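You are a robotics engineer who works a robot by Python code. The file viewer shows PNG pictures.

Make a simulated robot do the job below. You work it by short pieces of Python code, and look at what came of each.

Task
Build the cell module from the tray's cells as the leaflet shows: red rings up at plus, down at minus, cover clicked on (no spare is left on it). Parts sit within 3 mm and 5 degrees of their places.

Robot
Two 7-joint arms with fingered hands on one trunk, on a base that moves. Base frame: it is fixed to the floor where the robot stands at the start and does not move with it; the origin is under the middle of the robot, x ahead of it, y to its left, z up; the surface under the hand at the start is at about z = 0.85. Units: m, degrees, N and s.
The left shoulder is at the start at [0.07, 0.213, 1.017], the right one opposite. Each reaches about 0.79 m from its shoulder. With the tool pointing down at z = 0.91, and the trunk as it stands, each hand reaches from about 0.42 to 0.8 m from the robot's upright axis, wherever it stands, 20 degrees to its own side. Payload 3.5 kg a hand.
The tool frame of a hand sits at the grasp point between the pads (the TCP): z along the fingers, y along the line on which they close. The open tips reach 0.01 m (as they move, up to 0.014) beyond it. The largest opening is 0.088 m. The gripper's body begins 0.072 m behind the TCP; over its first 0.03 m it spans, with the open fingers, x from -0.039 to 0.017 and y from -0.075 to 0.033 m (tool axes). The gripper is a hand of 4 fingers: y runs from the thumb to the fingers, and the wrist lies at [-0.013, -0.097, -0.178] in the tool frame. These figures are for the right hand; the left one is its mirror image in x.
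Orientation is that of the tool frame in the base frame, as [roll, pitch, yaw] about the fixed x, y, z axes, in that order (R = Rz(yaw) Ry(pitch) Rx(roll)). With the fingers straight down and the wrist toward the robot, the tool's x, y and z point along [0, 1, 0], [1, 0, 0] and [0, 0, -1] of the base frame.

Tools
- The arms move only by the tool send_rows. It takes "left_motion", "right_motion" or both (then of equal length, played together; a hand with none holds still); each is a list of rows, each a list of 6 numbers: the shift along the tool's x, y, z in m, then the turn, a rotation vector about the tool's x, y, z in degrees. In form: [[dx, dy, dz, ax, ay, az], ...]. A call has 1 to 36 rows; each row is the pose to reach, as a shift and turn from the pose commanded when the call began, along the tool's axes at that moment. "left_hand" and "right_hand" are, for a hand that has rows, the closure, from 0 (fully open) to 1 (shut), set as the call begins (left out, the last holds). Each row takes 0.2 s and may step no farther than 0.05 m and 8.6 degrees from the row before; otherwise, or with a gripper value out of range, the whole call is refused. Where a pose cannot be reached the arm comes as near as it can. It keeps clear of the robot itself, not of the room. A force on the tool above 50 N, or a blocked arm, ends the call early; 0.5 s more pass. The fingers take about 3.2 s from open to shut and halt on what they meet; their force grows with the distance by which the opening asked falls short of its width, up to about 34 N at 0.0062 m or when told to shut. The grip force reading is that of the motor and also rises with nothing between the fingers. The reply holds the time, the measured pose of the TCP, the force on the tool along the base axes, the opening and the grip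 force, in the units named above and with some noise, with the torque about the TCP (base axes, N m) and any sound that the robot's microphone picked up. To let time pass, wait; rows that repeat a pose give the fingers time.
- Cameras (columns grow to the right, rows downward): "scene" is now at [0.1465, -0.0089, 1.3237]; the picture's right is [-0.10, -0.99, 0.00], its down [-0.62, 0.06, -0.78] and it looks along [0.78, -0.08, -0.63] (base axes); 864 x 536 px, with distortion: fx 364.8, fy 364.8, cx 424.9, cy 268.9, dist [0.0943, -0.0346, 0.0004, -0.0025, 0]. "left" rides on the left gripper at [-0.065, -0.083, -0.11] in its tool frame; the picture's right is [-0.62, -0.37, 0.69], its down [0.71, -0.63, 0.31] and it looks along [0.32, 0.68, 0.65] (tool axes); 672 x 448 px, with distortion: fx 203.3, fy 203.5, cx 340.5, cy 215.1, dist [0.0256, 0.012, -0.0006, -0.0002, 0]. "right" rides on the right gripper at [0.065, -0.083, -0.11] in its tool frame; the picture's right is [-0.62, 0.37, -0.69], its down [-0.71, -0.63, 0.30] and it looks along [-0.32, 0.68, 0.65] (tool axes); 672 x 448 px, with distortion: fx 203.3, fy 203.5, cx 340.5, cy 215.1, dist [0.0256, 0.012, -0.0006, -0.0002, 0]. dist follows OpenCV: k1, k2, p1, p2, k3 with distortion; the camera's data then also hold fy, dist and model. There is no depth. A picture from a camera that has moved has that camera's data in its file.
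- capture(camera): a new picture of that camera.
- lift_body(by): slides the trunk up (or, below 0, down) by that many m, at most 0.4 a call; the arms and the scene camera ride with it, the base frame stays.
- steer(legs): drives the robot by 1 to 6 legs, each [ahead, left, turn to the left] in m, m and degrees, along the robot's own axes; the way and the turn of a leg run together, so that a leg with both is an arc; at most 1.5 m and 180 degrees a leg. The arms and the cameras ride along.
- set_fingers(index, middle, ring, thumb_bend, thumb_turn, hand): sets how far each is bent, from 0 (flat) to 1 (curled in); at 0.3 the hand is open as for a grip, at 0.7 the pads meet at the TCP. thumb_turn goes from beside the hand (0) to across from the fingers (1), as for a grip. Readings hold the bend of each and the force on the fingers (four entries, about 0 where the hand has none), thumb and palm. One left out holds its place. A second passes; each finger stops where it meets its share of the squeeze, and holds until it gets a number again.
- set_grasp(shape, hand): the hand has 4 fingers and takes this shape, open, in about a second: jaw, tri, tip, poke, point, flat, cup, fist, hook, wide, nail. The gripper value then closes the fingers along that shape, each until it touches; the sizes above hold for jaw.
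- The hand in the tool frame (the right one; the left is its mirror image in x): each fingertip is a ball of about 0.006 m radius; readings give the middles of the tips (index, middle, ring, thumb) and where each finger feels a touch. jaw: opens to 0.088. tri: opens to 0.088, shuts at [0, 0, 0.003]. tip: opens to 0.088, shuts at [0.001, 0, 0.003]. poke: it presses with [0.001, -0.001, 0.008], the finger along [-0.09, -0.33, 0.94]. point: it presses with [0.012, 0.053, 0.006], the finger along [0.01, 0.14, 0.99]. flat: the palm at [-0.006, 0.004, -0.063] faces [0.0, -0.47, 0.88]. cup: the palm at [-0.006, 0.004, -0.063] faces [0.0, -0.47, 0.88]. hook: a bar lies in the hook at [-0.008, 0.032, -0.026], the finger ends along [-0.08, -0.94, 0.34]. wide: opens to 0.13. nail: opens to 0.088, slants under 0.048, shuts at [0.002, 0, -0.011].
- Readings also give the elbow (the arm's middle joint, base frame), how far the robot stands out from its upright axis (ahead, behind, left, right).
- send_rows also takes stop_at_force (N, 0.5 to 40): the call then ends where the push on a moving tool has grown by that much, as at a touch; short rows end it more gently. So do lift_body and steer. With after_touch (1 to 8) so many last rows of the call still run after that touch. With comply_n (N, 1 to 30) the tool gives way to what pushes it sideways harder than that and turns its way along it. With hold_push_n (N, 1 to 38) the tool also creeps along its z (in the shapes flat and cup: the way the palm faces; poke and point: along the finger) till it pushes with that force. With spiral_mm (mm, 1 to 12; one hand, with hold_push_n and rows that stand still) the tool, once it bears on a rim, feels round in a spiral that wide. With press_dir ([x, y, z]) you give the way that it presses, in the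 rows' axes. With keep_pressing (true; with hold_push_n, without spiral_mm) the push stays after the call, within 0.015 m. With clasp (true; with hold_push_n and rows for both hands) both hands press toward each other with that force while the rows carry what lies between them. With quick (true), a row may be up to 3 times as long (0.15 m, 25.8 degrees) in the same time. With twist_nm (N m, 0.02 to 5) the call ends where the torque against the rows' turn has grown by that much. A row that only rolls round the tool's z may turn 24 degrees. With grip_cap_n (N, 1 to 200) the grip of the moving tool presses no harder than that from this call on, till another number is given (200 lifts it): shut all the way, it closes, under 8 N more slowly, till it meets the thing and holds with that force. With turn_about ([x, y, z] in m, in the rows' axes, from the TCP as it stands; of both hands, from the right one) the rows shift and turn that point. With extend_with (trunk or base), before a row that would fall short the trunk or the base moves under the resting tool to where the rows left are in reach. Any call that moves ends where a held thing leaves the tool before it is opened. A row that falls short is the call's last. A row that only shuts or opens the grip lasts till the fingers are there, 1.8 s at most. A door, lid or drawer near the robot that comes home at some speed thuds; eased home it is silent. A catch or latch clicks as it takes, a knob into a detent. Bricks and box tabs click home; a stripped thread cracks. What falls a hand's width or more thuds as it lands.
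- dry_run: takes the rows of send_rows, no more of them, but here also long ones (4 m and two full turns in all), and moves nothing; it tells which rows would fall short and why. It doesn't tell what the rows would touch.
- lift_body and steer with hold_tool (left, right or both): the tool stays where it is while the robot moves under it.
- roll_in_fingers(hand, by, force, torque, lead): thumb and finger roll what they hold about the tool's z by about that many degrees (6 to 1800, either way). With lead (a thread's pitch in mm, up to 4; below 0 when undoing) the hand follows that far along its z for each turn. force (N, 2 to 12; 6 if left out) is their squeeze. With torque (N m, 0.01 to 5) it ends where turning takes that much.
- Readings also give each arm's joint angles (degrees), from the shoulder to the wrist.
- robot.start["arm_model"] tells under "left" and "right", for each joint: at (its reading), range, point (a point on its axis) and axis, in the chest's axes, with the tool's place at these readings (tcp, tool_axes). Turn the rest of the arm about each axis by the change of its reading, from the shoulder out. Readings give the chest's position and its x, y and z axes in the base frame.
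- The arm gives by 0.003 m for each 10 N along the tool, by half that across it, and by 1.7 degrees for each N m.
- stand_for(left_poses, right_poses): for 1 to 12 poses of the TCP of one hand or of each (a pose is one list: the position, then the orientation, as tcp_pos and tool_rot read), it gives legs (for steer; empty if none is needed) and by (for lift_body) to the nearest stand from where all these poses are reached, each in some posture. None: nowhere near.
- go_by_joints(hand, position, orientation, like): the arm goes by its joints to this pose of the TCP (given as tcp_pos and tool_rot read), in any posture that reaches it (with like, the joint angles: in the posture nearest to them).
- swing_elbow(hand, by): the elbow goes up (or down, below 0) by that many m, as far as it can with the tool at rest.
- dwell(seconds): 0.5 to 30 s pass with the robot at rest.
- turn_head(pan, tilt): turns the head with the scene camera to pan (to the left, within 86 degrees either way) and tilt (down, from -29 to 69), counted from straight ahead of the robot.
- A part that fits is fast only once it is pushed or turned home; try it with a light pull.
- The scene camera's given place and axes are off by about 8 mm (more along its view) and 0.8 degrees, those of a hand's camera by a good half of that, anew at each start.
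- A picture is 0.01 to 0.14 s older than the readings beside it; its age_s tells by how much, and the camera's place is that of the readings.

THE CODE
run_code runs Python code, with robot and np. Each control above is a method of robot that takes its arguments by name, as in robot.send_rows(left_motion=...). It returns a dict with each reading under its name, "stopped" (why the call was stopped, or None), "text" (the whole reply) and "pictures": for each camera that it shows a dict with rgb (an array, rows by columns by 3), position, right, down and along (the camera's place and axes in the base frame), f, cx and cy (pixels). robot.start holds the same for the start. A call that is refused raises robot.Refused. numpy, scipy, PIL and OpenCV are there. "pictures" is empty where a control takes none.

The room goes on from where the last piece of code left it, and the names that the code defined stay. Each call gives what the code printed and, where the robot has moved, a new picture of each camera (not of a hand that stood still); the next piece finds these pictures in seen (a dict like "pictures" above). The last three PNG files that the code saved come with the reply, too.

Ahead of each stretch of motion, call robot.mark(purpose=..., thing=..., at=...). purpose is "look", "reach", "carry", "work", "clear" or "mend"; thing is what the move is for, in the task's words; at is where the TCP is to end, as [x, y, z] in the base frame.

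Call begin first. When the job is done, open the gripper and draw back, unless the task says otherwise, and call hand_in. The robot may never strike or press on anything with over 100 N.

Request:
begin()

```text
The code runs in /workdir/runs/start0.
time: 0.0
left_tcp_pos: [0.4256, 0.1962, 1.1348]
left_tool_rot: [-179.9, -0.1, 90.0]
left_wrist_force: [0.9, -0.4, 0.2]
left_torque: [0.02, 0.0, 0.01]
left_opening: 0.0877
left_finger_force: 0.1
left_shape: jaw
left_bend: [0.3, 0.3, 0.3, 0.3, 0.97]
left_finger forces: [0.1, 0.1, 0.0, 0.0, 0.0, 0.0]
left_fingertips: [[-0.0053, 0.0486, 0.0017], [0.0091, 0.0499, 0.0028], [0.0229, 0.0496, -0.0005], [0.0001, -0.05, 0.0005]]
left_joint angles: [169.8, 33.6, 58.5, 101.1, 78.2, -32.8, -28.9]
left_elbow: [0.1307, 0.3561, 1.2696]
right_tcp_pos: [0.5101, -0.2343, 1.0137]
right_tool_rot: [-179.8, 0.0, 90.0]
right_wrist_force: [0.0, -0.5, -0.3]
right_torque: [-0.03, -0.03, -0.02]
right_opening: 0.0877
right_finger_force: 0.0
right_shape: jaw
right_bend: [0.3, 0.3, 0.3, 0.3, 0.97]
right_finger forces: [0.1, 0.0, 0.0, 0.0, 0.0, 0.2]
right_fingertips: [[0.0043, 0.0494, 0.0019], [-0.0089, 0.0501, 0.004], [-0.0239, 0.0494, -0.0003], [-0.0001, -0.0503, 0.001]]
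right_joint angles: [169.7, -8.9, -17.9, 109.6, -20.9, -24.0, 2.7]
right_elbow: [0.1475, -0.1767, 1.3004]
trunk travel left (down, up): [-0.58, 0.26]
robot x, y, heading: [0.0008, -0.0004, -0.1]
stands out: [0.574, 0.265, 0.431, 0.292]
chest position: [0.003, 0.0006, 1.0178]
chest axes: [[1.0, 0.0, -0.0022], [0.0, 1.0, -0.0004], [0.0022, 0.0004, 1.0]]
head pan, tilt: [-5.8, 38.7]
at 0 s; pictures: scene, right, left
```

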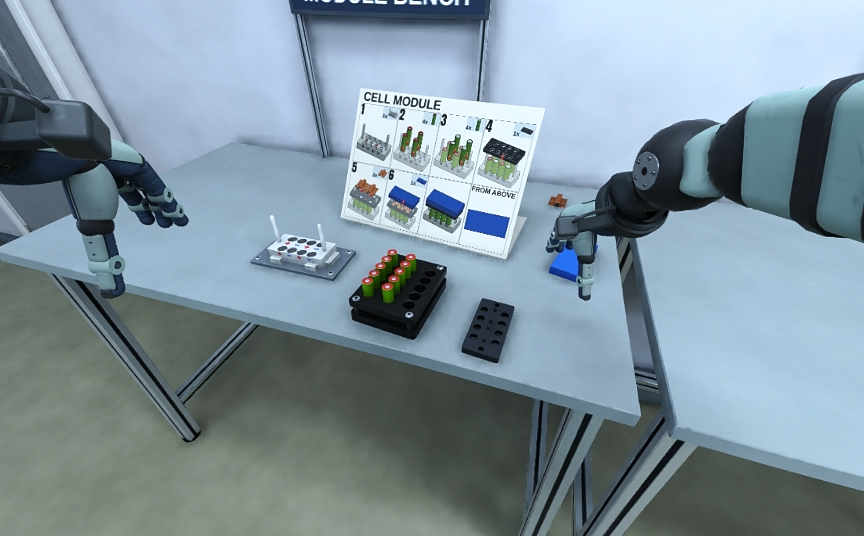

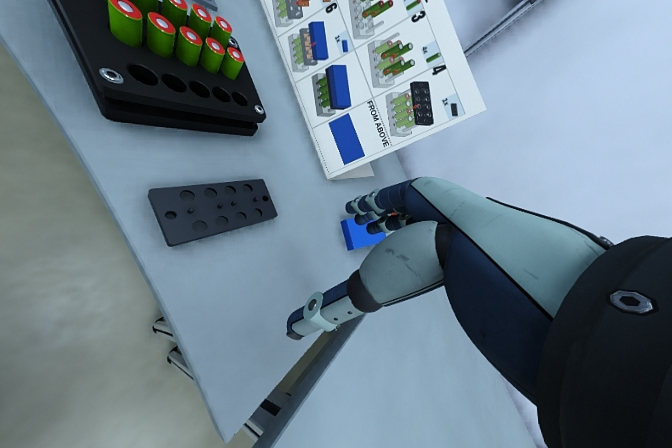

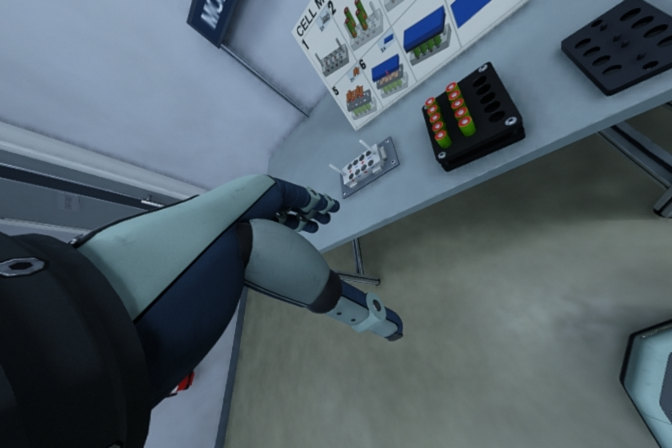

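```python
import cv2, os
from PIL import Image
print(robot.start.keys())
P=robot.start['pictures']
for k,v in P.items():
    print(k,{a:(b if a!='rgb' else b.shape) for a,b in v.items()})
def crop(pic,box,s,name):
    im=pic['rgb'] if isinstance(pic,dict) else pic
    x0,y0,x1,y1=box
    c=cv2.resize(np.ascontiguousarray(im[y0:y1,x0:x1]),None,fx=s,fy=s,interpolation=cv2.INTER_CUBIC)
    Image.fromarray(c).save(name)
crop(P['scene'],(330,80,560,270),6,'a.png')
crop(P['scene'],(240,190,620,380),4,'b.png')
crop(P['right'],(250,0,500,190),5,'c.png')
print(robot.start['arm_model'])
print([m for m in dir(robot) if not m.startswith('_')])
```

```text
dict_keys(['stopped', 'text', 'time', 'left_tcp_pos', 'left_tool_rot', 'left_wrist_force', 'left_torque', 'left_opening', 'left_finger_force', 'left_shape', 'left_bend', 'left_finger forces', 'left_fingertips', 'left_joint angles', 'left_elbow', 'right_tcp_pos', 'right_tool_rot', 'right_wrist_force', 'right_torque', 'right_opening', 'right_finger_force', 'right_shape', 'right_bend', 'right_finger forces', 'right_fingertips', 'right_joint angles', 'right_elbow', 'trunk travel left (down, up)', 'robot x, y, heading', 'stands out', 'chest position', 'chest axes', 'head pan, tilt', 'pictures', 'arm_model'])
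scene {'position': array([ 0.1465, -0.0089,  1.3237]), 'right': array([-1.002e-01, -9.950e-01,  6.000e-04]), 'down': array([-0.6233,  0.0623, -0.7795]), 'along': array([ 0.7755, -0.0785, -0.6265]), 'f': 364.8, 'cx': 424.9, 'cy': 268.9, 'fy': 364.8, 'dist': array([ 0.0943, -0.0346,  0.0004, -0.0025,  0.    ]), 'model': 'radial', 'age_s': 0.026, 'rgb': (536, 864, 3)}
right {'position': array([ 0.4276, -0.1701,  1.1248]), 'right': array([ 0.3704, -0.6194,  0.6922]), 'down': array([-0.63  , -0.7151, -0.3028]), 'along': array([ 0.6825, -0.324 , -0.6552]), 'f': 203.3, 'cx': 340.5, 'cy': 215.1, 'fy': 203.5, 'dist': array([ 0.0256,  0.012 , -0.0006, -0.0002,  0.    ]), 'model': 'radial', 'age_s': 0.053, 'rgb': (448, 672, 3)}
left {'position': array([0.343 , 0.1309, 1.2454]), 'right': array([-0.3685, -0.6211, -0.6917]), 'down': array([-0.6318,  0.7132, -0.3037]), 'along': array([ 0.682 ,  0.3252, -0.6552]), 'f': 203.3, 'cx': 340.5, 'cy': 215.1, 'fy': 203.5, 'dist': array([ 0.0256,  0.012 , -0.0006, -0.0002,  0.    ]), 'model': 'radial', 'age_s': 0.031, 'rgb': (448, 672, 3)}
{'left': {'at': [169.8, 33.59, 58.46, 101.12, 78.2, -32.82, -28.87], 'range': [[-66.0, 170.0], [-23.0, 147.0], [-147.0, 147.0], [2.0, 144.0], [-84.0, 84.0], [-115.0, 115.0], [-172.0, 172.0]], 'point': [[0.0678, 0.145, 0.0004], [0.0678, 0.2125, 0.0004], [0.0807, 0.2615, 0.073], [0.128, 0.3551, 0.2533], [0.2592, 0.1888, 0.3245], [0.3232, 0.2078, 0.2969], [0.3565, 0.2078, 0.2531]], 'axis': [[0.0, -1.0, -0.0004], [-0.9846, -0.0001, 0.1749], [-0.1457, -0.5529, -0.8204], [0.7886, 0.4359, -0.4338], [0.2582, 0.4055, 0.8769], [0.385, -0.8756, 0.2916], [-0.6046, -0.0006, 0.7965]], 'slides': [False, False, False, False, False, False, False], 'tcp': [0.4208, 0.1953, 0.1194], 'tool_axes': [[-0.0006, 1.0, 0.0003], [1.0, 0.0006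, 0.0035], [0.0035, 0.0003, -1.0]]}, 'right': {'at': [169.75, -8.9, -17.92, 109.64, -20.91, -23.98, 2.73], 'range': [[-66.0, 170.0], [-23.0, 147.0], [-147.0, 147.0], [2.0, 144.0], [-84.0, 84.0], [-115.0, 115.0], [-172.0, 172.0]], 'point': [[0.0678, -0.1458, 0.0003], [0.0678, -0.2133, 0.0002], [0.0831, -0.1996, 0.0863], [0.1464, -0.1765, 0.2838], [0.3446, -0.2502, 0.2115], [0.4079, -0.2488, 0.1766], [0.4411, -0.2488, 0.1328]], 'axis': [[0.0, -1.0, -0.0004], [0.9844, 0.0001, -0.1758], [0.1737, 0.1543, 0.9726], [0.277, 0.9401, -0.1987], [-0.4813, -0.0432, -0.8755], [0.038, -0.9989, 0.0284], [0.6045, 0.0004, -0.7966]], 'slides': [False, False, False, False, False, False, False], 'tcp': [0.5054, -0.2361, -0.0009], 'tool_axes': [[-0.0001, 1.0, 0.0004], [1.0, 0.0001, 0.0034], [0.0034, 0.0004, -1.0]]}}
['Refused', 'start']
at 0 s; pictures: a.png, b.png, c.png
```

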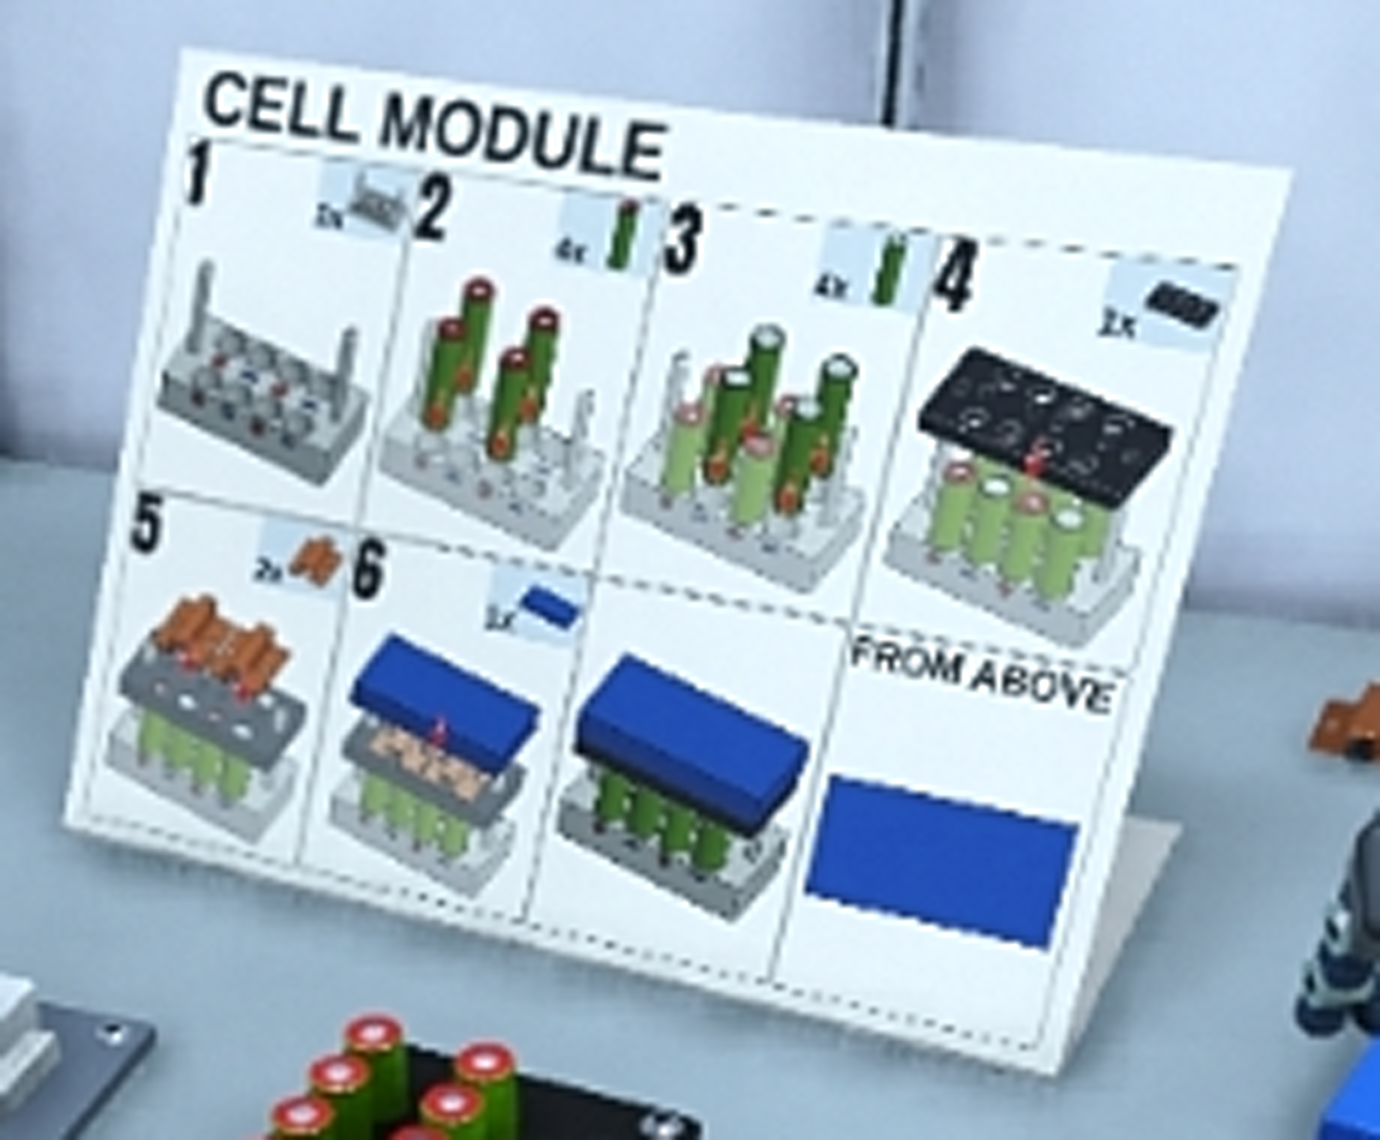

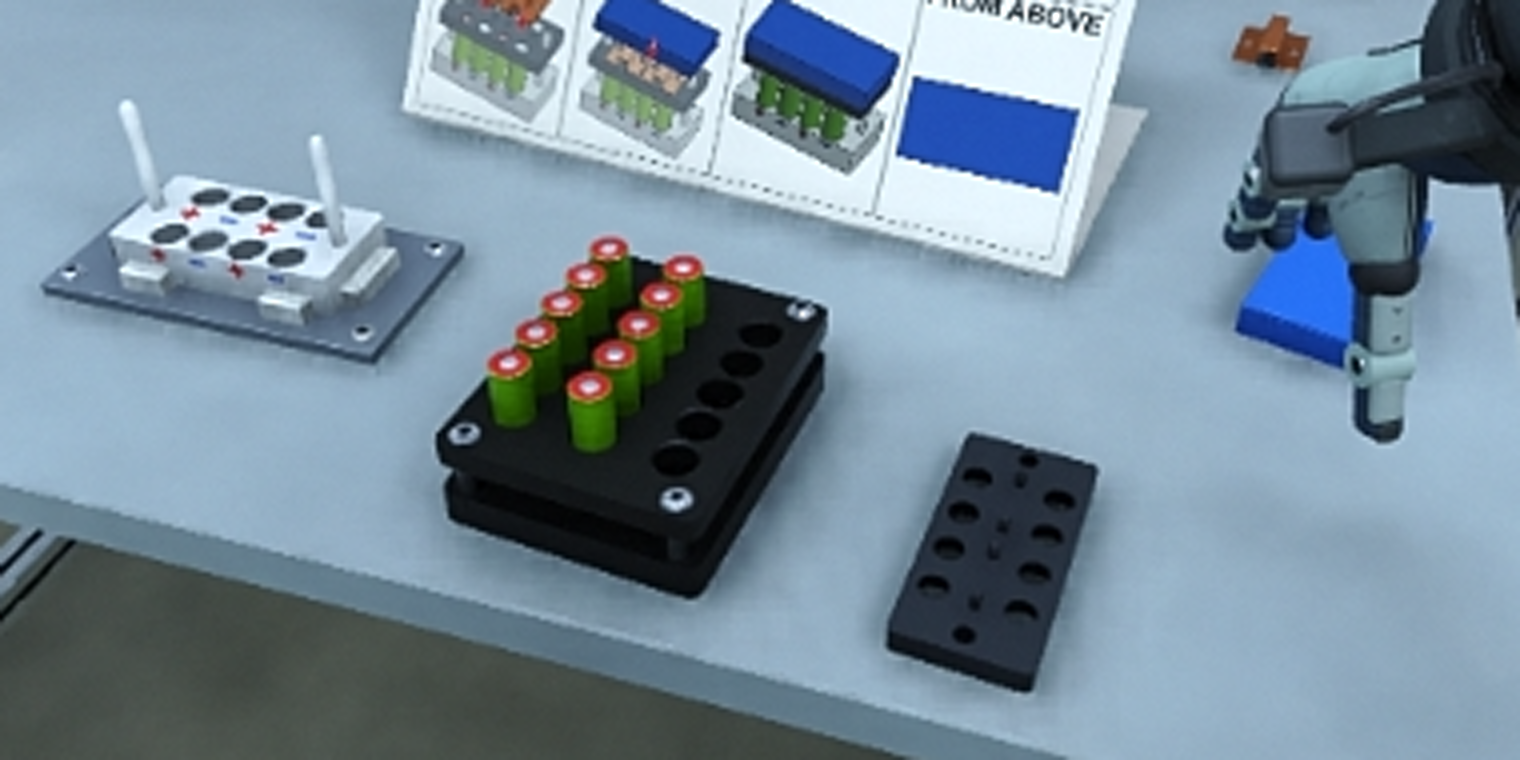

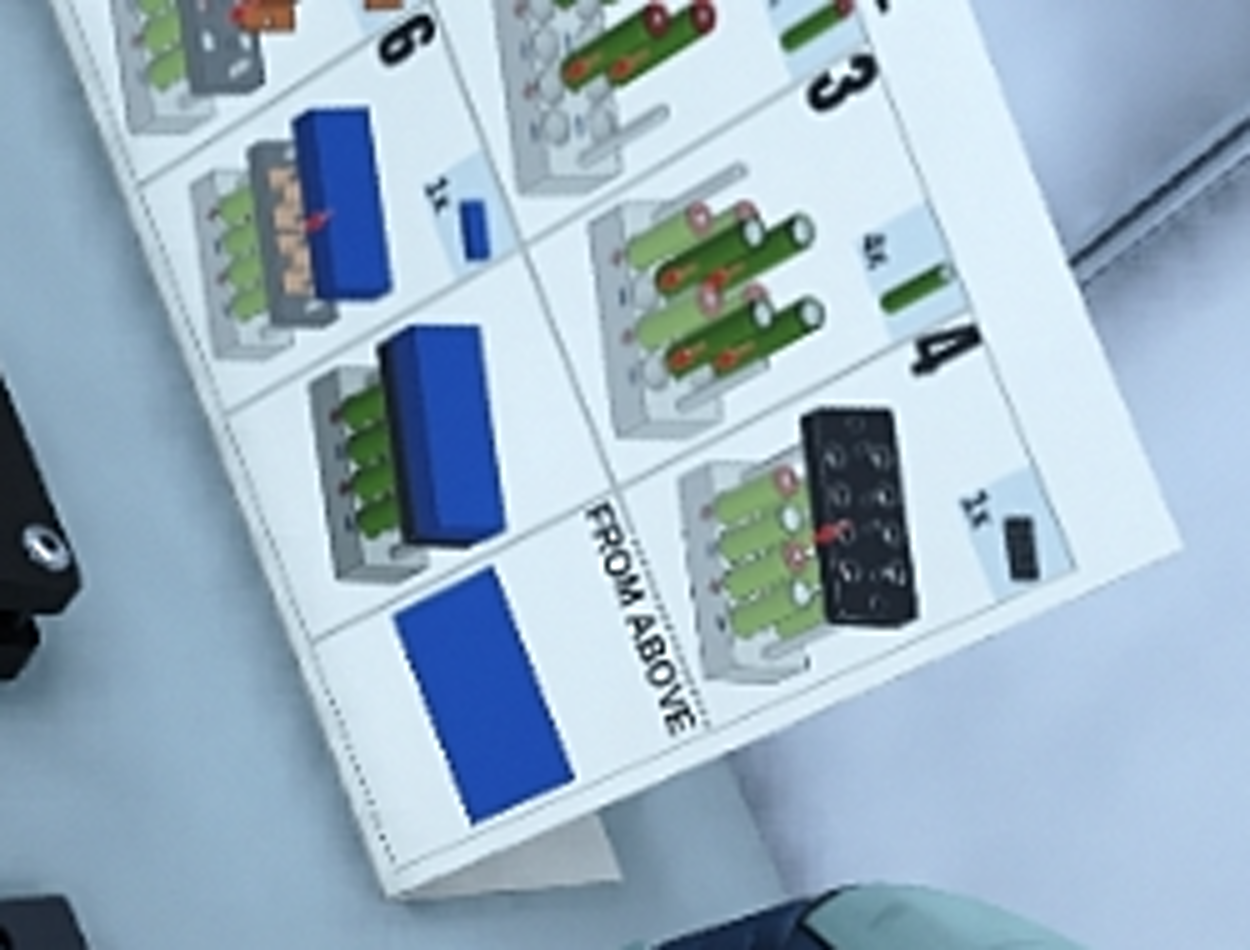

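```python
from scipy.spatial.transform import Rotation as Rot
np.set_printoptions(precision=4,suppress=True,linewidth=150)
def Kof(p): return np.array([[p['f'],0,p['cx']],[0,p.get('fy',p['f']),p['cy']],[0,0,1.]])
def Rof(p):
    M=np.array([p['right'],p['down'],p['along']]).T
    u,s,vt=np.linalg.svd(M); return u@vt
def ray(p,u,v):
    n=cv2.undistortPointsIter(np.array([[[u,v]]],float),Kof(p),np.array(p['dist'],float),None,None,(3,100,1e-10))[0,0]
    d=Rof(p)@np.array([n[0],n[1],1.]); return np.array(p['position'],float),d/np.linalg.norm(d)
def onz(p,u,v,z):
    o,d=ray(p,u,v); return o+d*(z-o[2])/d[2]
def proj(p,X):
    X=np.atleast_2d(np.array(X,float)); Xc=(X-p['position'])@Rof(p)
    return cv2.projectPoints(Xc,np.zeros(3),np.zeros(3),Kof(p),np.array(p['dist'],float))[0][:,0]
def tri(obs):
    A=np.zeros((3,3));b=np.zeros(3);rs=[]
    for p,u,v in obs:
        o,d=ray(p,u,v);M=np.eye(3)-np.outer(d,d);A+=M;b+=M@o;rs.append((o,M))
    X=np.linalg.solve(A,b); return X,[float(np.linalg.norm(M@(X-o))) for o,M in rs]
def cap(cam,n=1):
    ps=[robot.capture(camera=cam)['pictures'][cam] for i in range(n)]
    p=dict(ps[-1])
    if n>1:
        p['rgb']=np.clip(np.mean([q['rgb'].astype(float) for q in ps],0)+.5,0,255).astype(np.uint8)
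        for k in('position','right','down','along'): p[k]=np.mean([q[k] for q in ps],0)
    return p
def crop(pic,box,s,name,grid=20,pts=None,gamma=1):
    im=pic['rgb'] if isinstance(pic,dict) else pic
    x0,y0,x1,y1=box
    c=cv2.resize(np.ascontiguousarray(im[y0:y1,x0:x1]),None,fx=s,fy=s,interpolation=cv2.INTER_CUBIC)
    if gamma!=1: c=(255*(c/255.)**gamma).astype(np.uint8)
    if grid:
        for x in range((x0//grid+1)*grid,x1,grid):
            X=int((x-x0+.5)*s); cv2.line(c,(X,0),(X,8),(255,255,0),1); cv2.putText(c,str(x),(X-12,20),0,.4,(255,60,0),1)
        for y in range((y0//grid+1)*grid,y1,grid):
            Y=int((y-y0+.5)*s); cv2.line(c,(0,Y),(8,Y),(255,255,0),1); cv2.putText(c,str(y),(10,Y+4),0,.4,(255,60,0),1)
    if pts is not None:
        for u,v in pts: cv2.circle(c,(int((u-x0+.5)*s),int((v-y0+.5)*s)),1,(255,0,255),-1)
    Image.fromarray(c).save(name)
S0=cap('scene',8);R0=cap('right',8);L0=cap('left',8)
crop(S0,(240,205,365,290),11,'a.png',10)
crop(S0,(340,240,530,370),7,'b.png',10,gamma=.7)
crop(R0,(60,0,400,260),4,'c.png',20,gamma=.7)
print(robot.capture(camera='scene')['text'])
```

```text
taken
at 0 s; pictures: a.png, b.png, c.png
```

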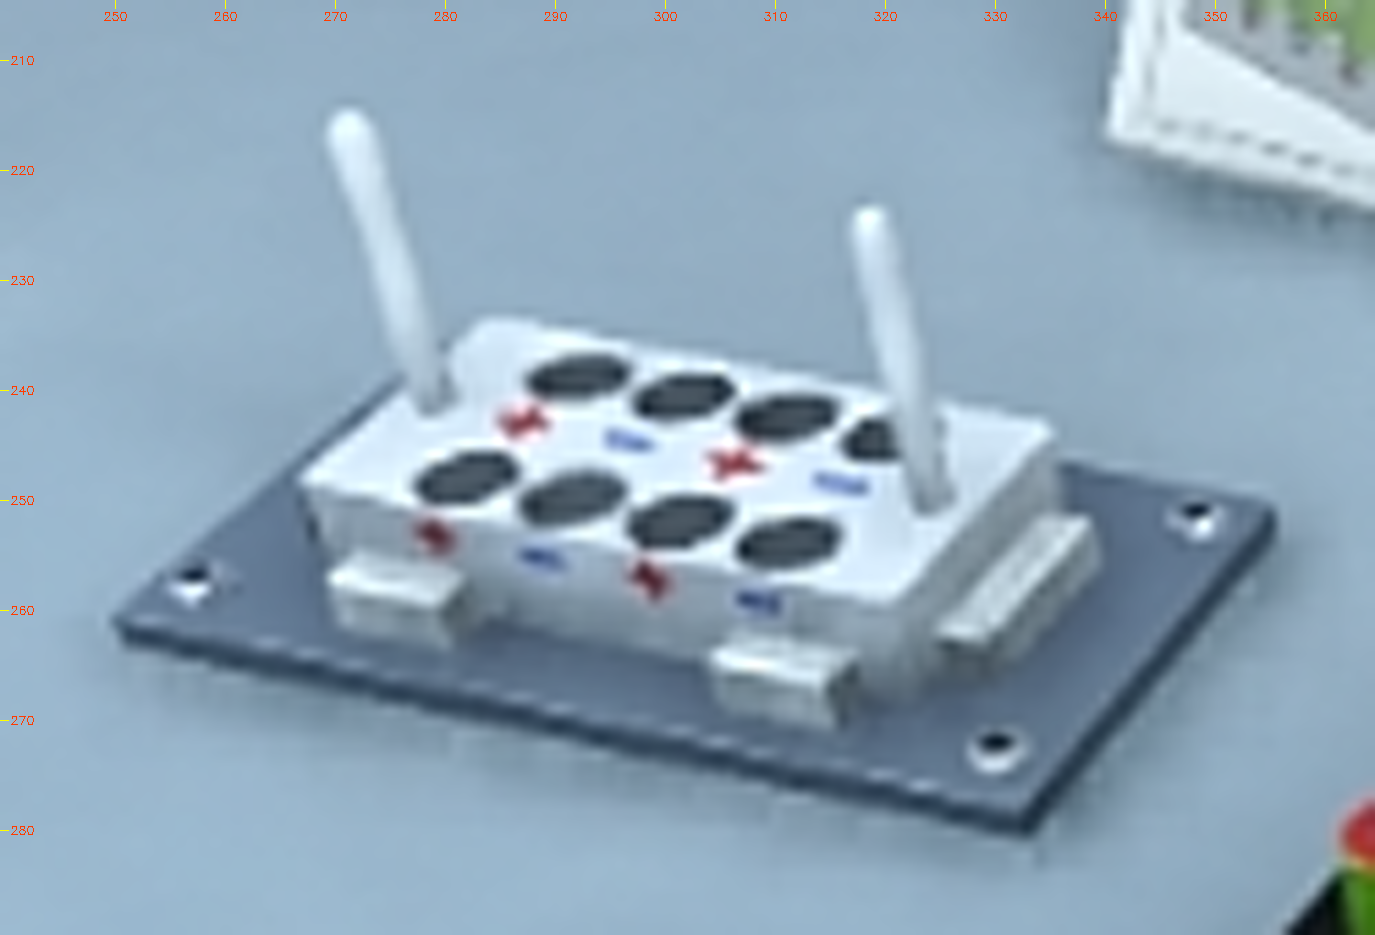

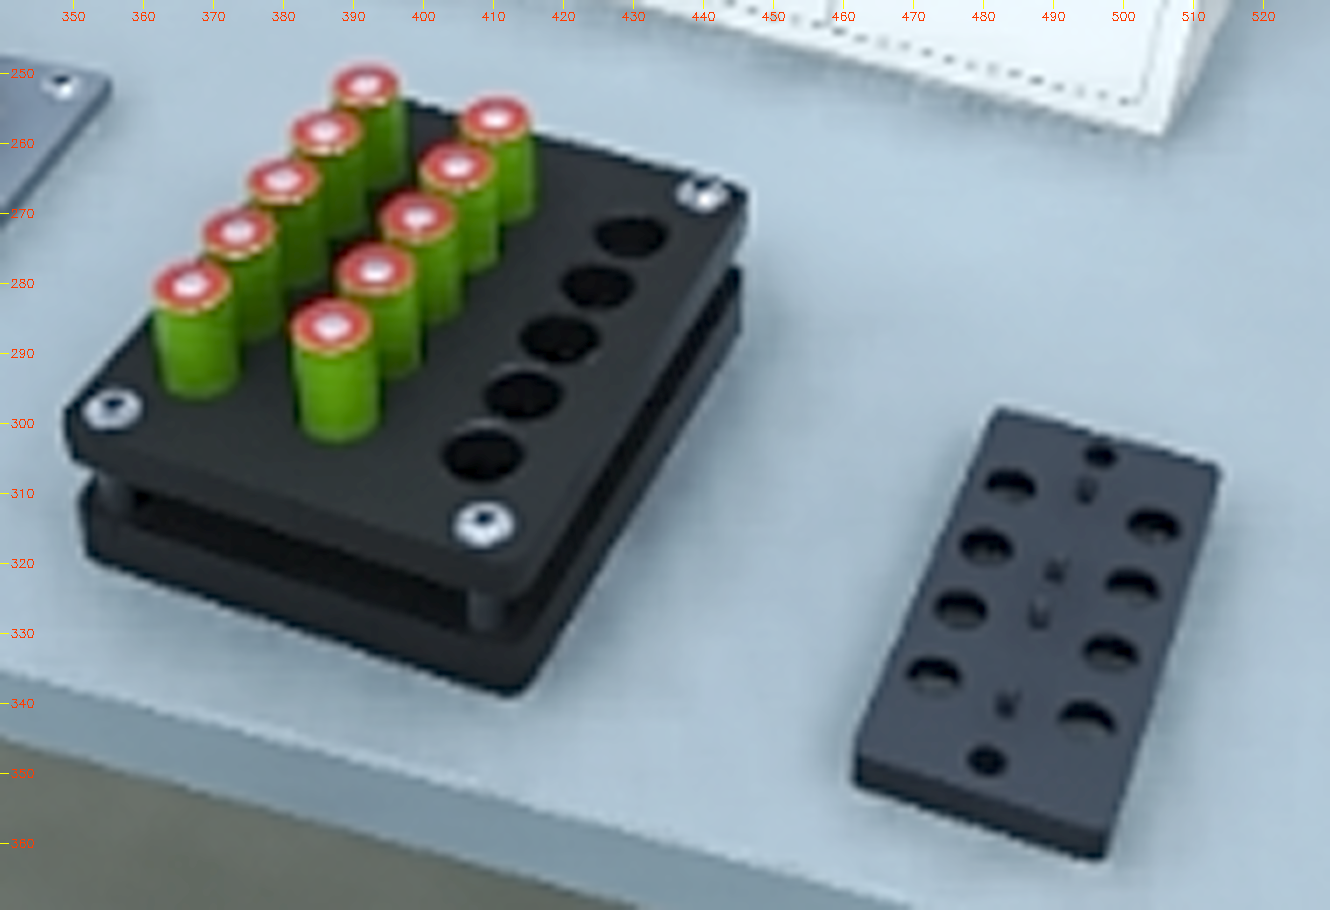

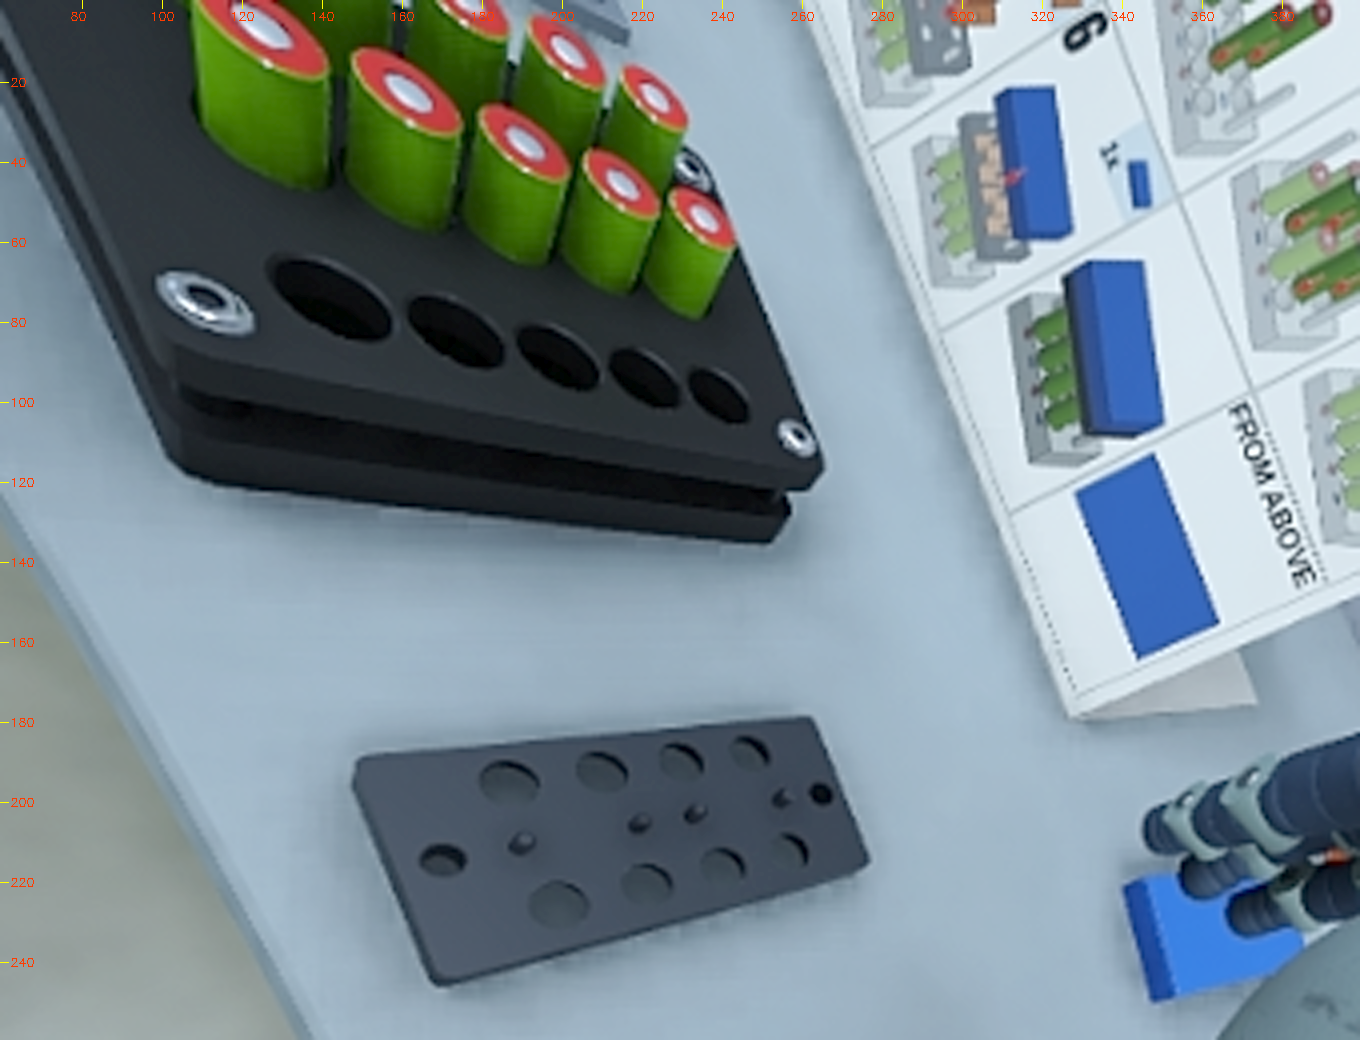

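```python
def uv(box,s,X,Y): return (box[0]+X/s-.5,box[1]+Y/s-.5)
A=lambda X,Y:uv((240,205),11,X,Y);B=lambda X,Y:uv((340,240),7,X,Y);C=lambda X,Y:uv((60,0),4,X,Y)
prs={'c20':((331,325),(262,28)),'c21':((376,270),(407,93)),'c22':((418,217),(524,143)),'c23':((457,167),(622,184)),'c24':((496,119),(703,217)),
'scr_near':((484,522),(206,298)),'scr_far':((704,192),(798,436)),'h0':((483,455),(332,298)),'h4':((631,236),(719,395)),
'pl_near':((986,761),(442,859)),'pl_far':((1100,456),(821,794)),'w0':((933,674),(509,782)),'w3':((1010,485),(749,752)),'w4':((1086,719),(558,904)),'w7':((1153,525),(789,850)),'leaf':((1163,137),(1072,718)),'plc':((1103,860),(442,987))}
for k,(a,b) in prs.items(): print(k,*tri([(S0,*B(*a)),(R0,*C(*b))]))
crop(L0,(315,125,415,210),12,'a.png',10)
crop(L0,(410,0,672,180),5,'b.png',10,gamma=.7)
crop(S0,(520,170,640,300),9,'c.png',10)
```

```text
c20 [0.5985 0.008  0.9287] [0.0006503882762652819, 0.0006503882762653691]
c21 [ 0.617  -0.003   0.9292] [0.0008018387334023455, 0.000801838733402209]
c22 [ 0.6357 -0.0139  0.9297] [0.0009334622658434611, 0.0009334622658431993]
c23 [ 0.655  -0.0246  0.9297] [0.001133812377606477, 0.001133812377606558]
c24 [ 0.6727 -0.0357  0.9309] [0.0011906663185578417, 0.0011906663185577966]
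scr_near [ 0.5561 -0.0239  0.9041] [0.0011953754228329545, 0.0011953754228330412]
scr_far [ 0.6671 -0.0893  0.9077] [0.0017202326657327648, 0.0017202326657329385]
h0 [ 0.5794 -0.0252  0.9025] [0.001144571013724282, 0.0011445710137240786]
h4 [ 0.6549 -0.0686  0.9042] [0.0015564036682110271, 0.0015564036682112665]
pl_near [ 0.507  -0.1318  0.8673] [0.0013756996081332547, 0.0013756996081331666]
pl_far [ 0.5981 -0.1811  0.8693] [0.0018425689296102553, 0.0018425689296101308]
w0 [ 0.5318 -0.125   0.8686] [0.0013319744900982978, 0.0013319744900982837]
w3 [ 0.589  -0.1559  0.8705] [0.0017984223803116847, 0.0017984223803116572]
w4 [ 0.5155 -0.1566  0.8685] [0.0013079425734510745, 0.0013079425734511222]
w7 [ 0.5739 -0.1877  0.8687] [0.002093154648362592, 0.0020931546483627227]
leaf [ 0.7201 -0.2309  0.8762] [0.0027188346713865204, 0.002718834671386686]
plc [ 0.4875 -0.1549  0.8546] [0.0012659687510614484, 0.0012659687510614076]
at 0 s; pictures: a.png, b.png, c.png
```

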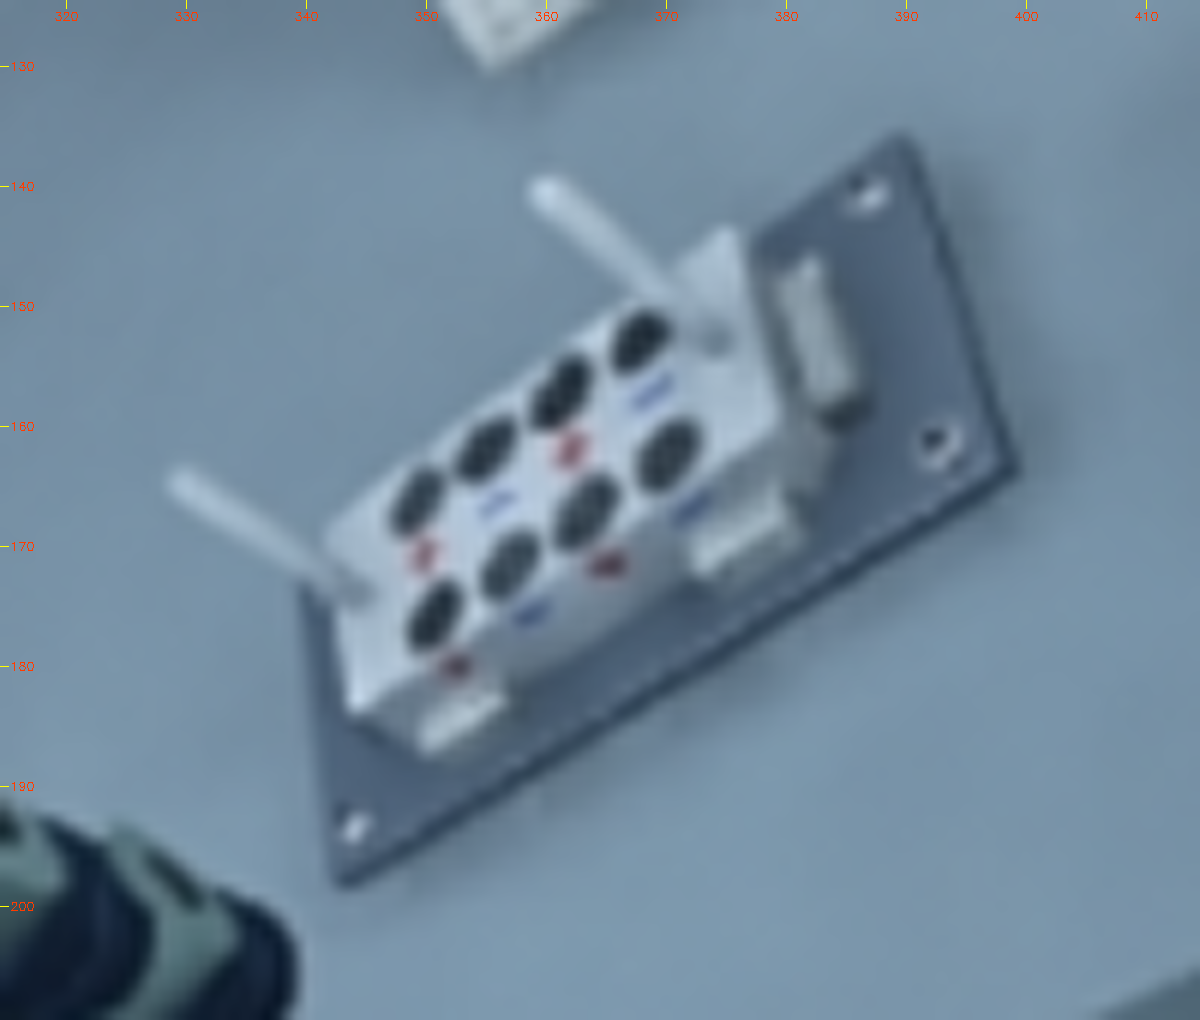

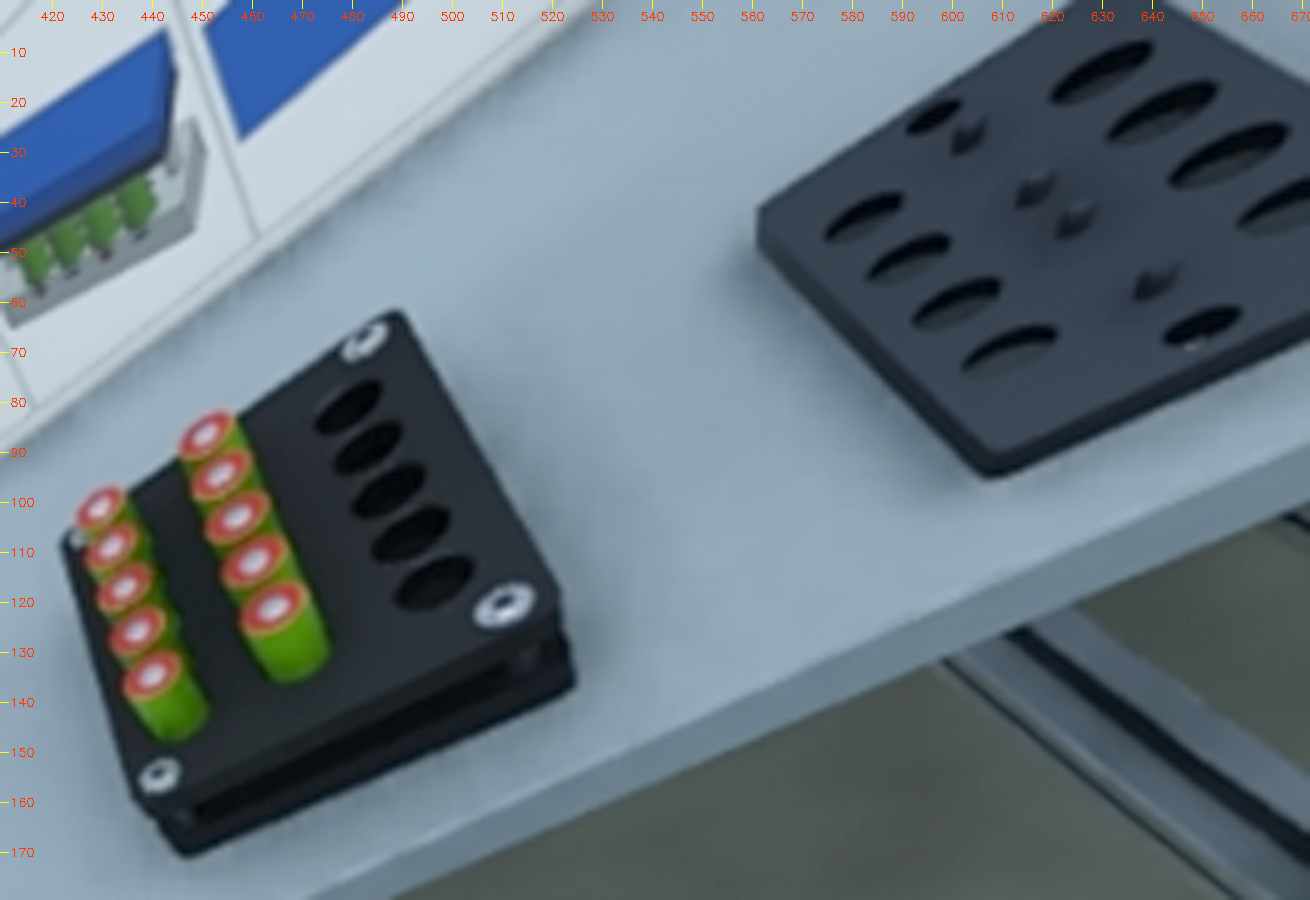

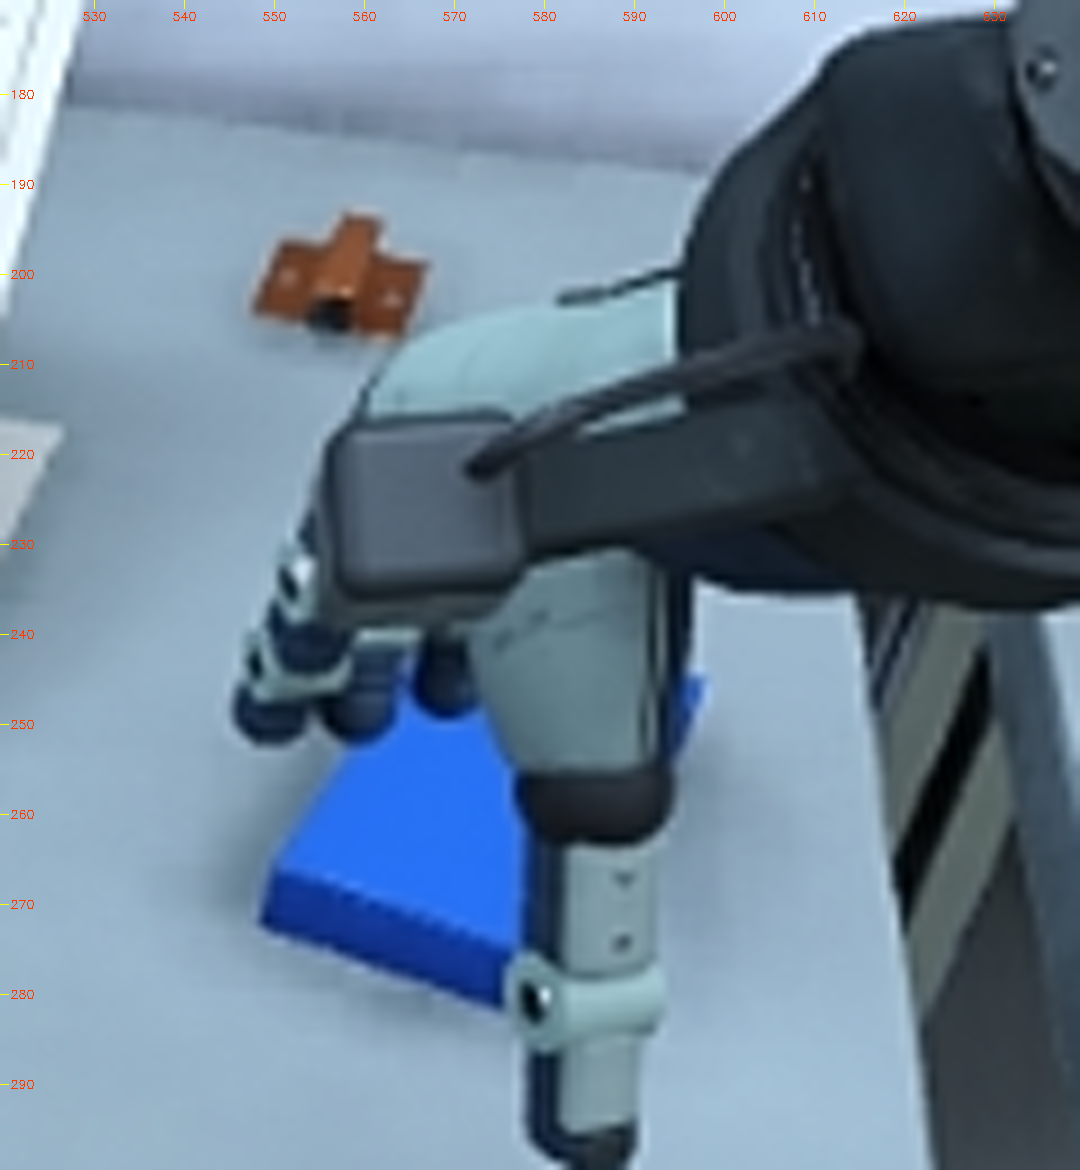

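```python
D=lambda X,Y:uv((315,125),12,X,Y);E=lambda X,Y:uv((410,0),5,X,Y);F=lambda X,Y:uv((520,170),9,X,Y)
hp={'n0':((467,478),(434,616)),'n1':((573,498),(509,567)),'n2':((679,522),(586,514)),'n3':((788,543),(668,456)),
'f0':((579,377),(417,502)),'f1':((683,397),(486,451)),'f2':((786,418),(560,393)),'pL':((349,122),(180,482)),'pR':((869,217),(543,188)),'pLb':((433,403),(353,595)),'pRb':((933,503),(712,338))}
for k,(a,b) in hp.items(): print(k,*tri([(S0,*A(*a)),(L0,*D(*b))]),onz(S0,*A(*a),.885))
cp={'c20':((331,325),(273,608)),'c24':((496,119),(205,433)),'c10':((191,286),(152,676)),'c14':((367,85),(100,508)),'pl_near':((986,761),(1203,328)),'pl_far':((1100,456),(933,117))}
for k,(a,b) in cp.items(): print(k,*tri([(S0,*B(*a)),(L0,*E(*b))]))
for n,p in {'edgeL':(0,252),'edgeR':(640,416),'backR':(616,235),'backL':(233,143),'bus':F(340,290),'cov1':F(260,920),'cov2':F(505,1010),'leafL':(341,218),'leafR':(506,259)}.items(): print(n,onz(S0,*p,.855))
```

```text
n0 [0.8022 0.2232 0.8751] [0.0010538304139892628, 0.0010538304139894488] [0.7862 0.2182 0.885 ]
n1 [0.7891 0.2013 0.878 ] [0.0007180789388875589, 0.0007180789388876127] [0.7779 0.1981 0.885 ]
n2 [0.778  0.1802 0.8793] [0.0009696234653737518, 0.0009696234653737636] [0.7685 0.178  0.885 ]
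n3 [0.766  0.1586 0.8819] [0.0010501763685655781, 0.0010501763685655844] [0.7601 0.1577 0.885 ]
f0 [0.8349 0.2085 0.8755] [0.0012432555033633516, 0.0012432555033633542] [0.8182 0.204  0.885 ]
f1 [0.8268 0.1879 0.8749] [0.0012228411007045423, 0.0012228411007045492] [0.8096 0.1836 0.885 ]
f2 [0.8134 0.1659 0.8784] [0.0017107927067263823, 0.0017107927067262667] [0.8007 0.1635 0.885 ]
pL [0.8309 0.2349 0.9359] [0.0008482877486597445, 0.0008482877486599293] [0.9188 0.2668 0.885 ]
pR [0.7732 0.1338 0.9459] [0.0010877425343867834, 0.001087742534386359] [0.872  0.1568 0.885 ]
pLb [0.8392 0.2378 0.869 ] [0.0019313077990603526, 0.00193130779906018] [0.8117 0.2292 0.885 ]
pRb [0.782  0.1348 0.8791] [0.002098702258598683, 0.0020987022585988316] [0.7702 0.1332 0.885 ]
c20 [0.5936 0.0074 0.9329] [0.0006047651891362598, 0.000604765189136289]
c24 [ 0.6728 -0.0362  0.9308] [0.0013137979019024672, 0.0013137979019024369]
c10 [0.6131 0.0399 0.931 ] [0.0006765702121220889, 0.0006765702121218078]
c14 [ 0.6924 -0.0036  0.9292] [0.0008209849243329962, 0.0008209849243328378]
pl_near [ 0.5011 -0.1312  0.874 ] [0.0005330992925529815, 0.0005330992925528407]
pl_far [ 0.5951 -0.1817  0.8716] [0.0009750421322289236, 0.000975042132228911]
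edgeL [0.8672 0.782  0.855 ]
edgeR [ 0.3862 -0.3227  0.855 ]
backR [ 0.8058 -0.5118  0.855 ]
backL [1.4715 0.5118 0.855 ]
bus [ 0.9718 -0.4413  0.855 ]
cov1 [ 0.693  -0.3145  0.855 ]
cov2 [ 0.6581 -0.3552  0.855 ]
leafL [0.946  0.1175 0.855 ]
leafR [ 0.7429 -0.2418  0.855 ]
at 0 s; pictures: none, as the robot has not moved
```

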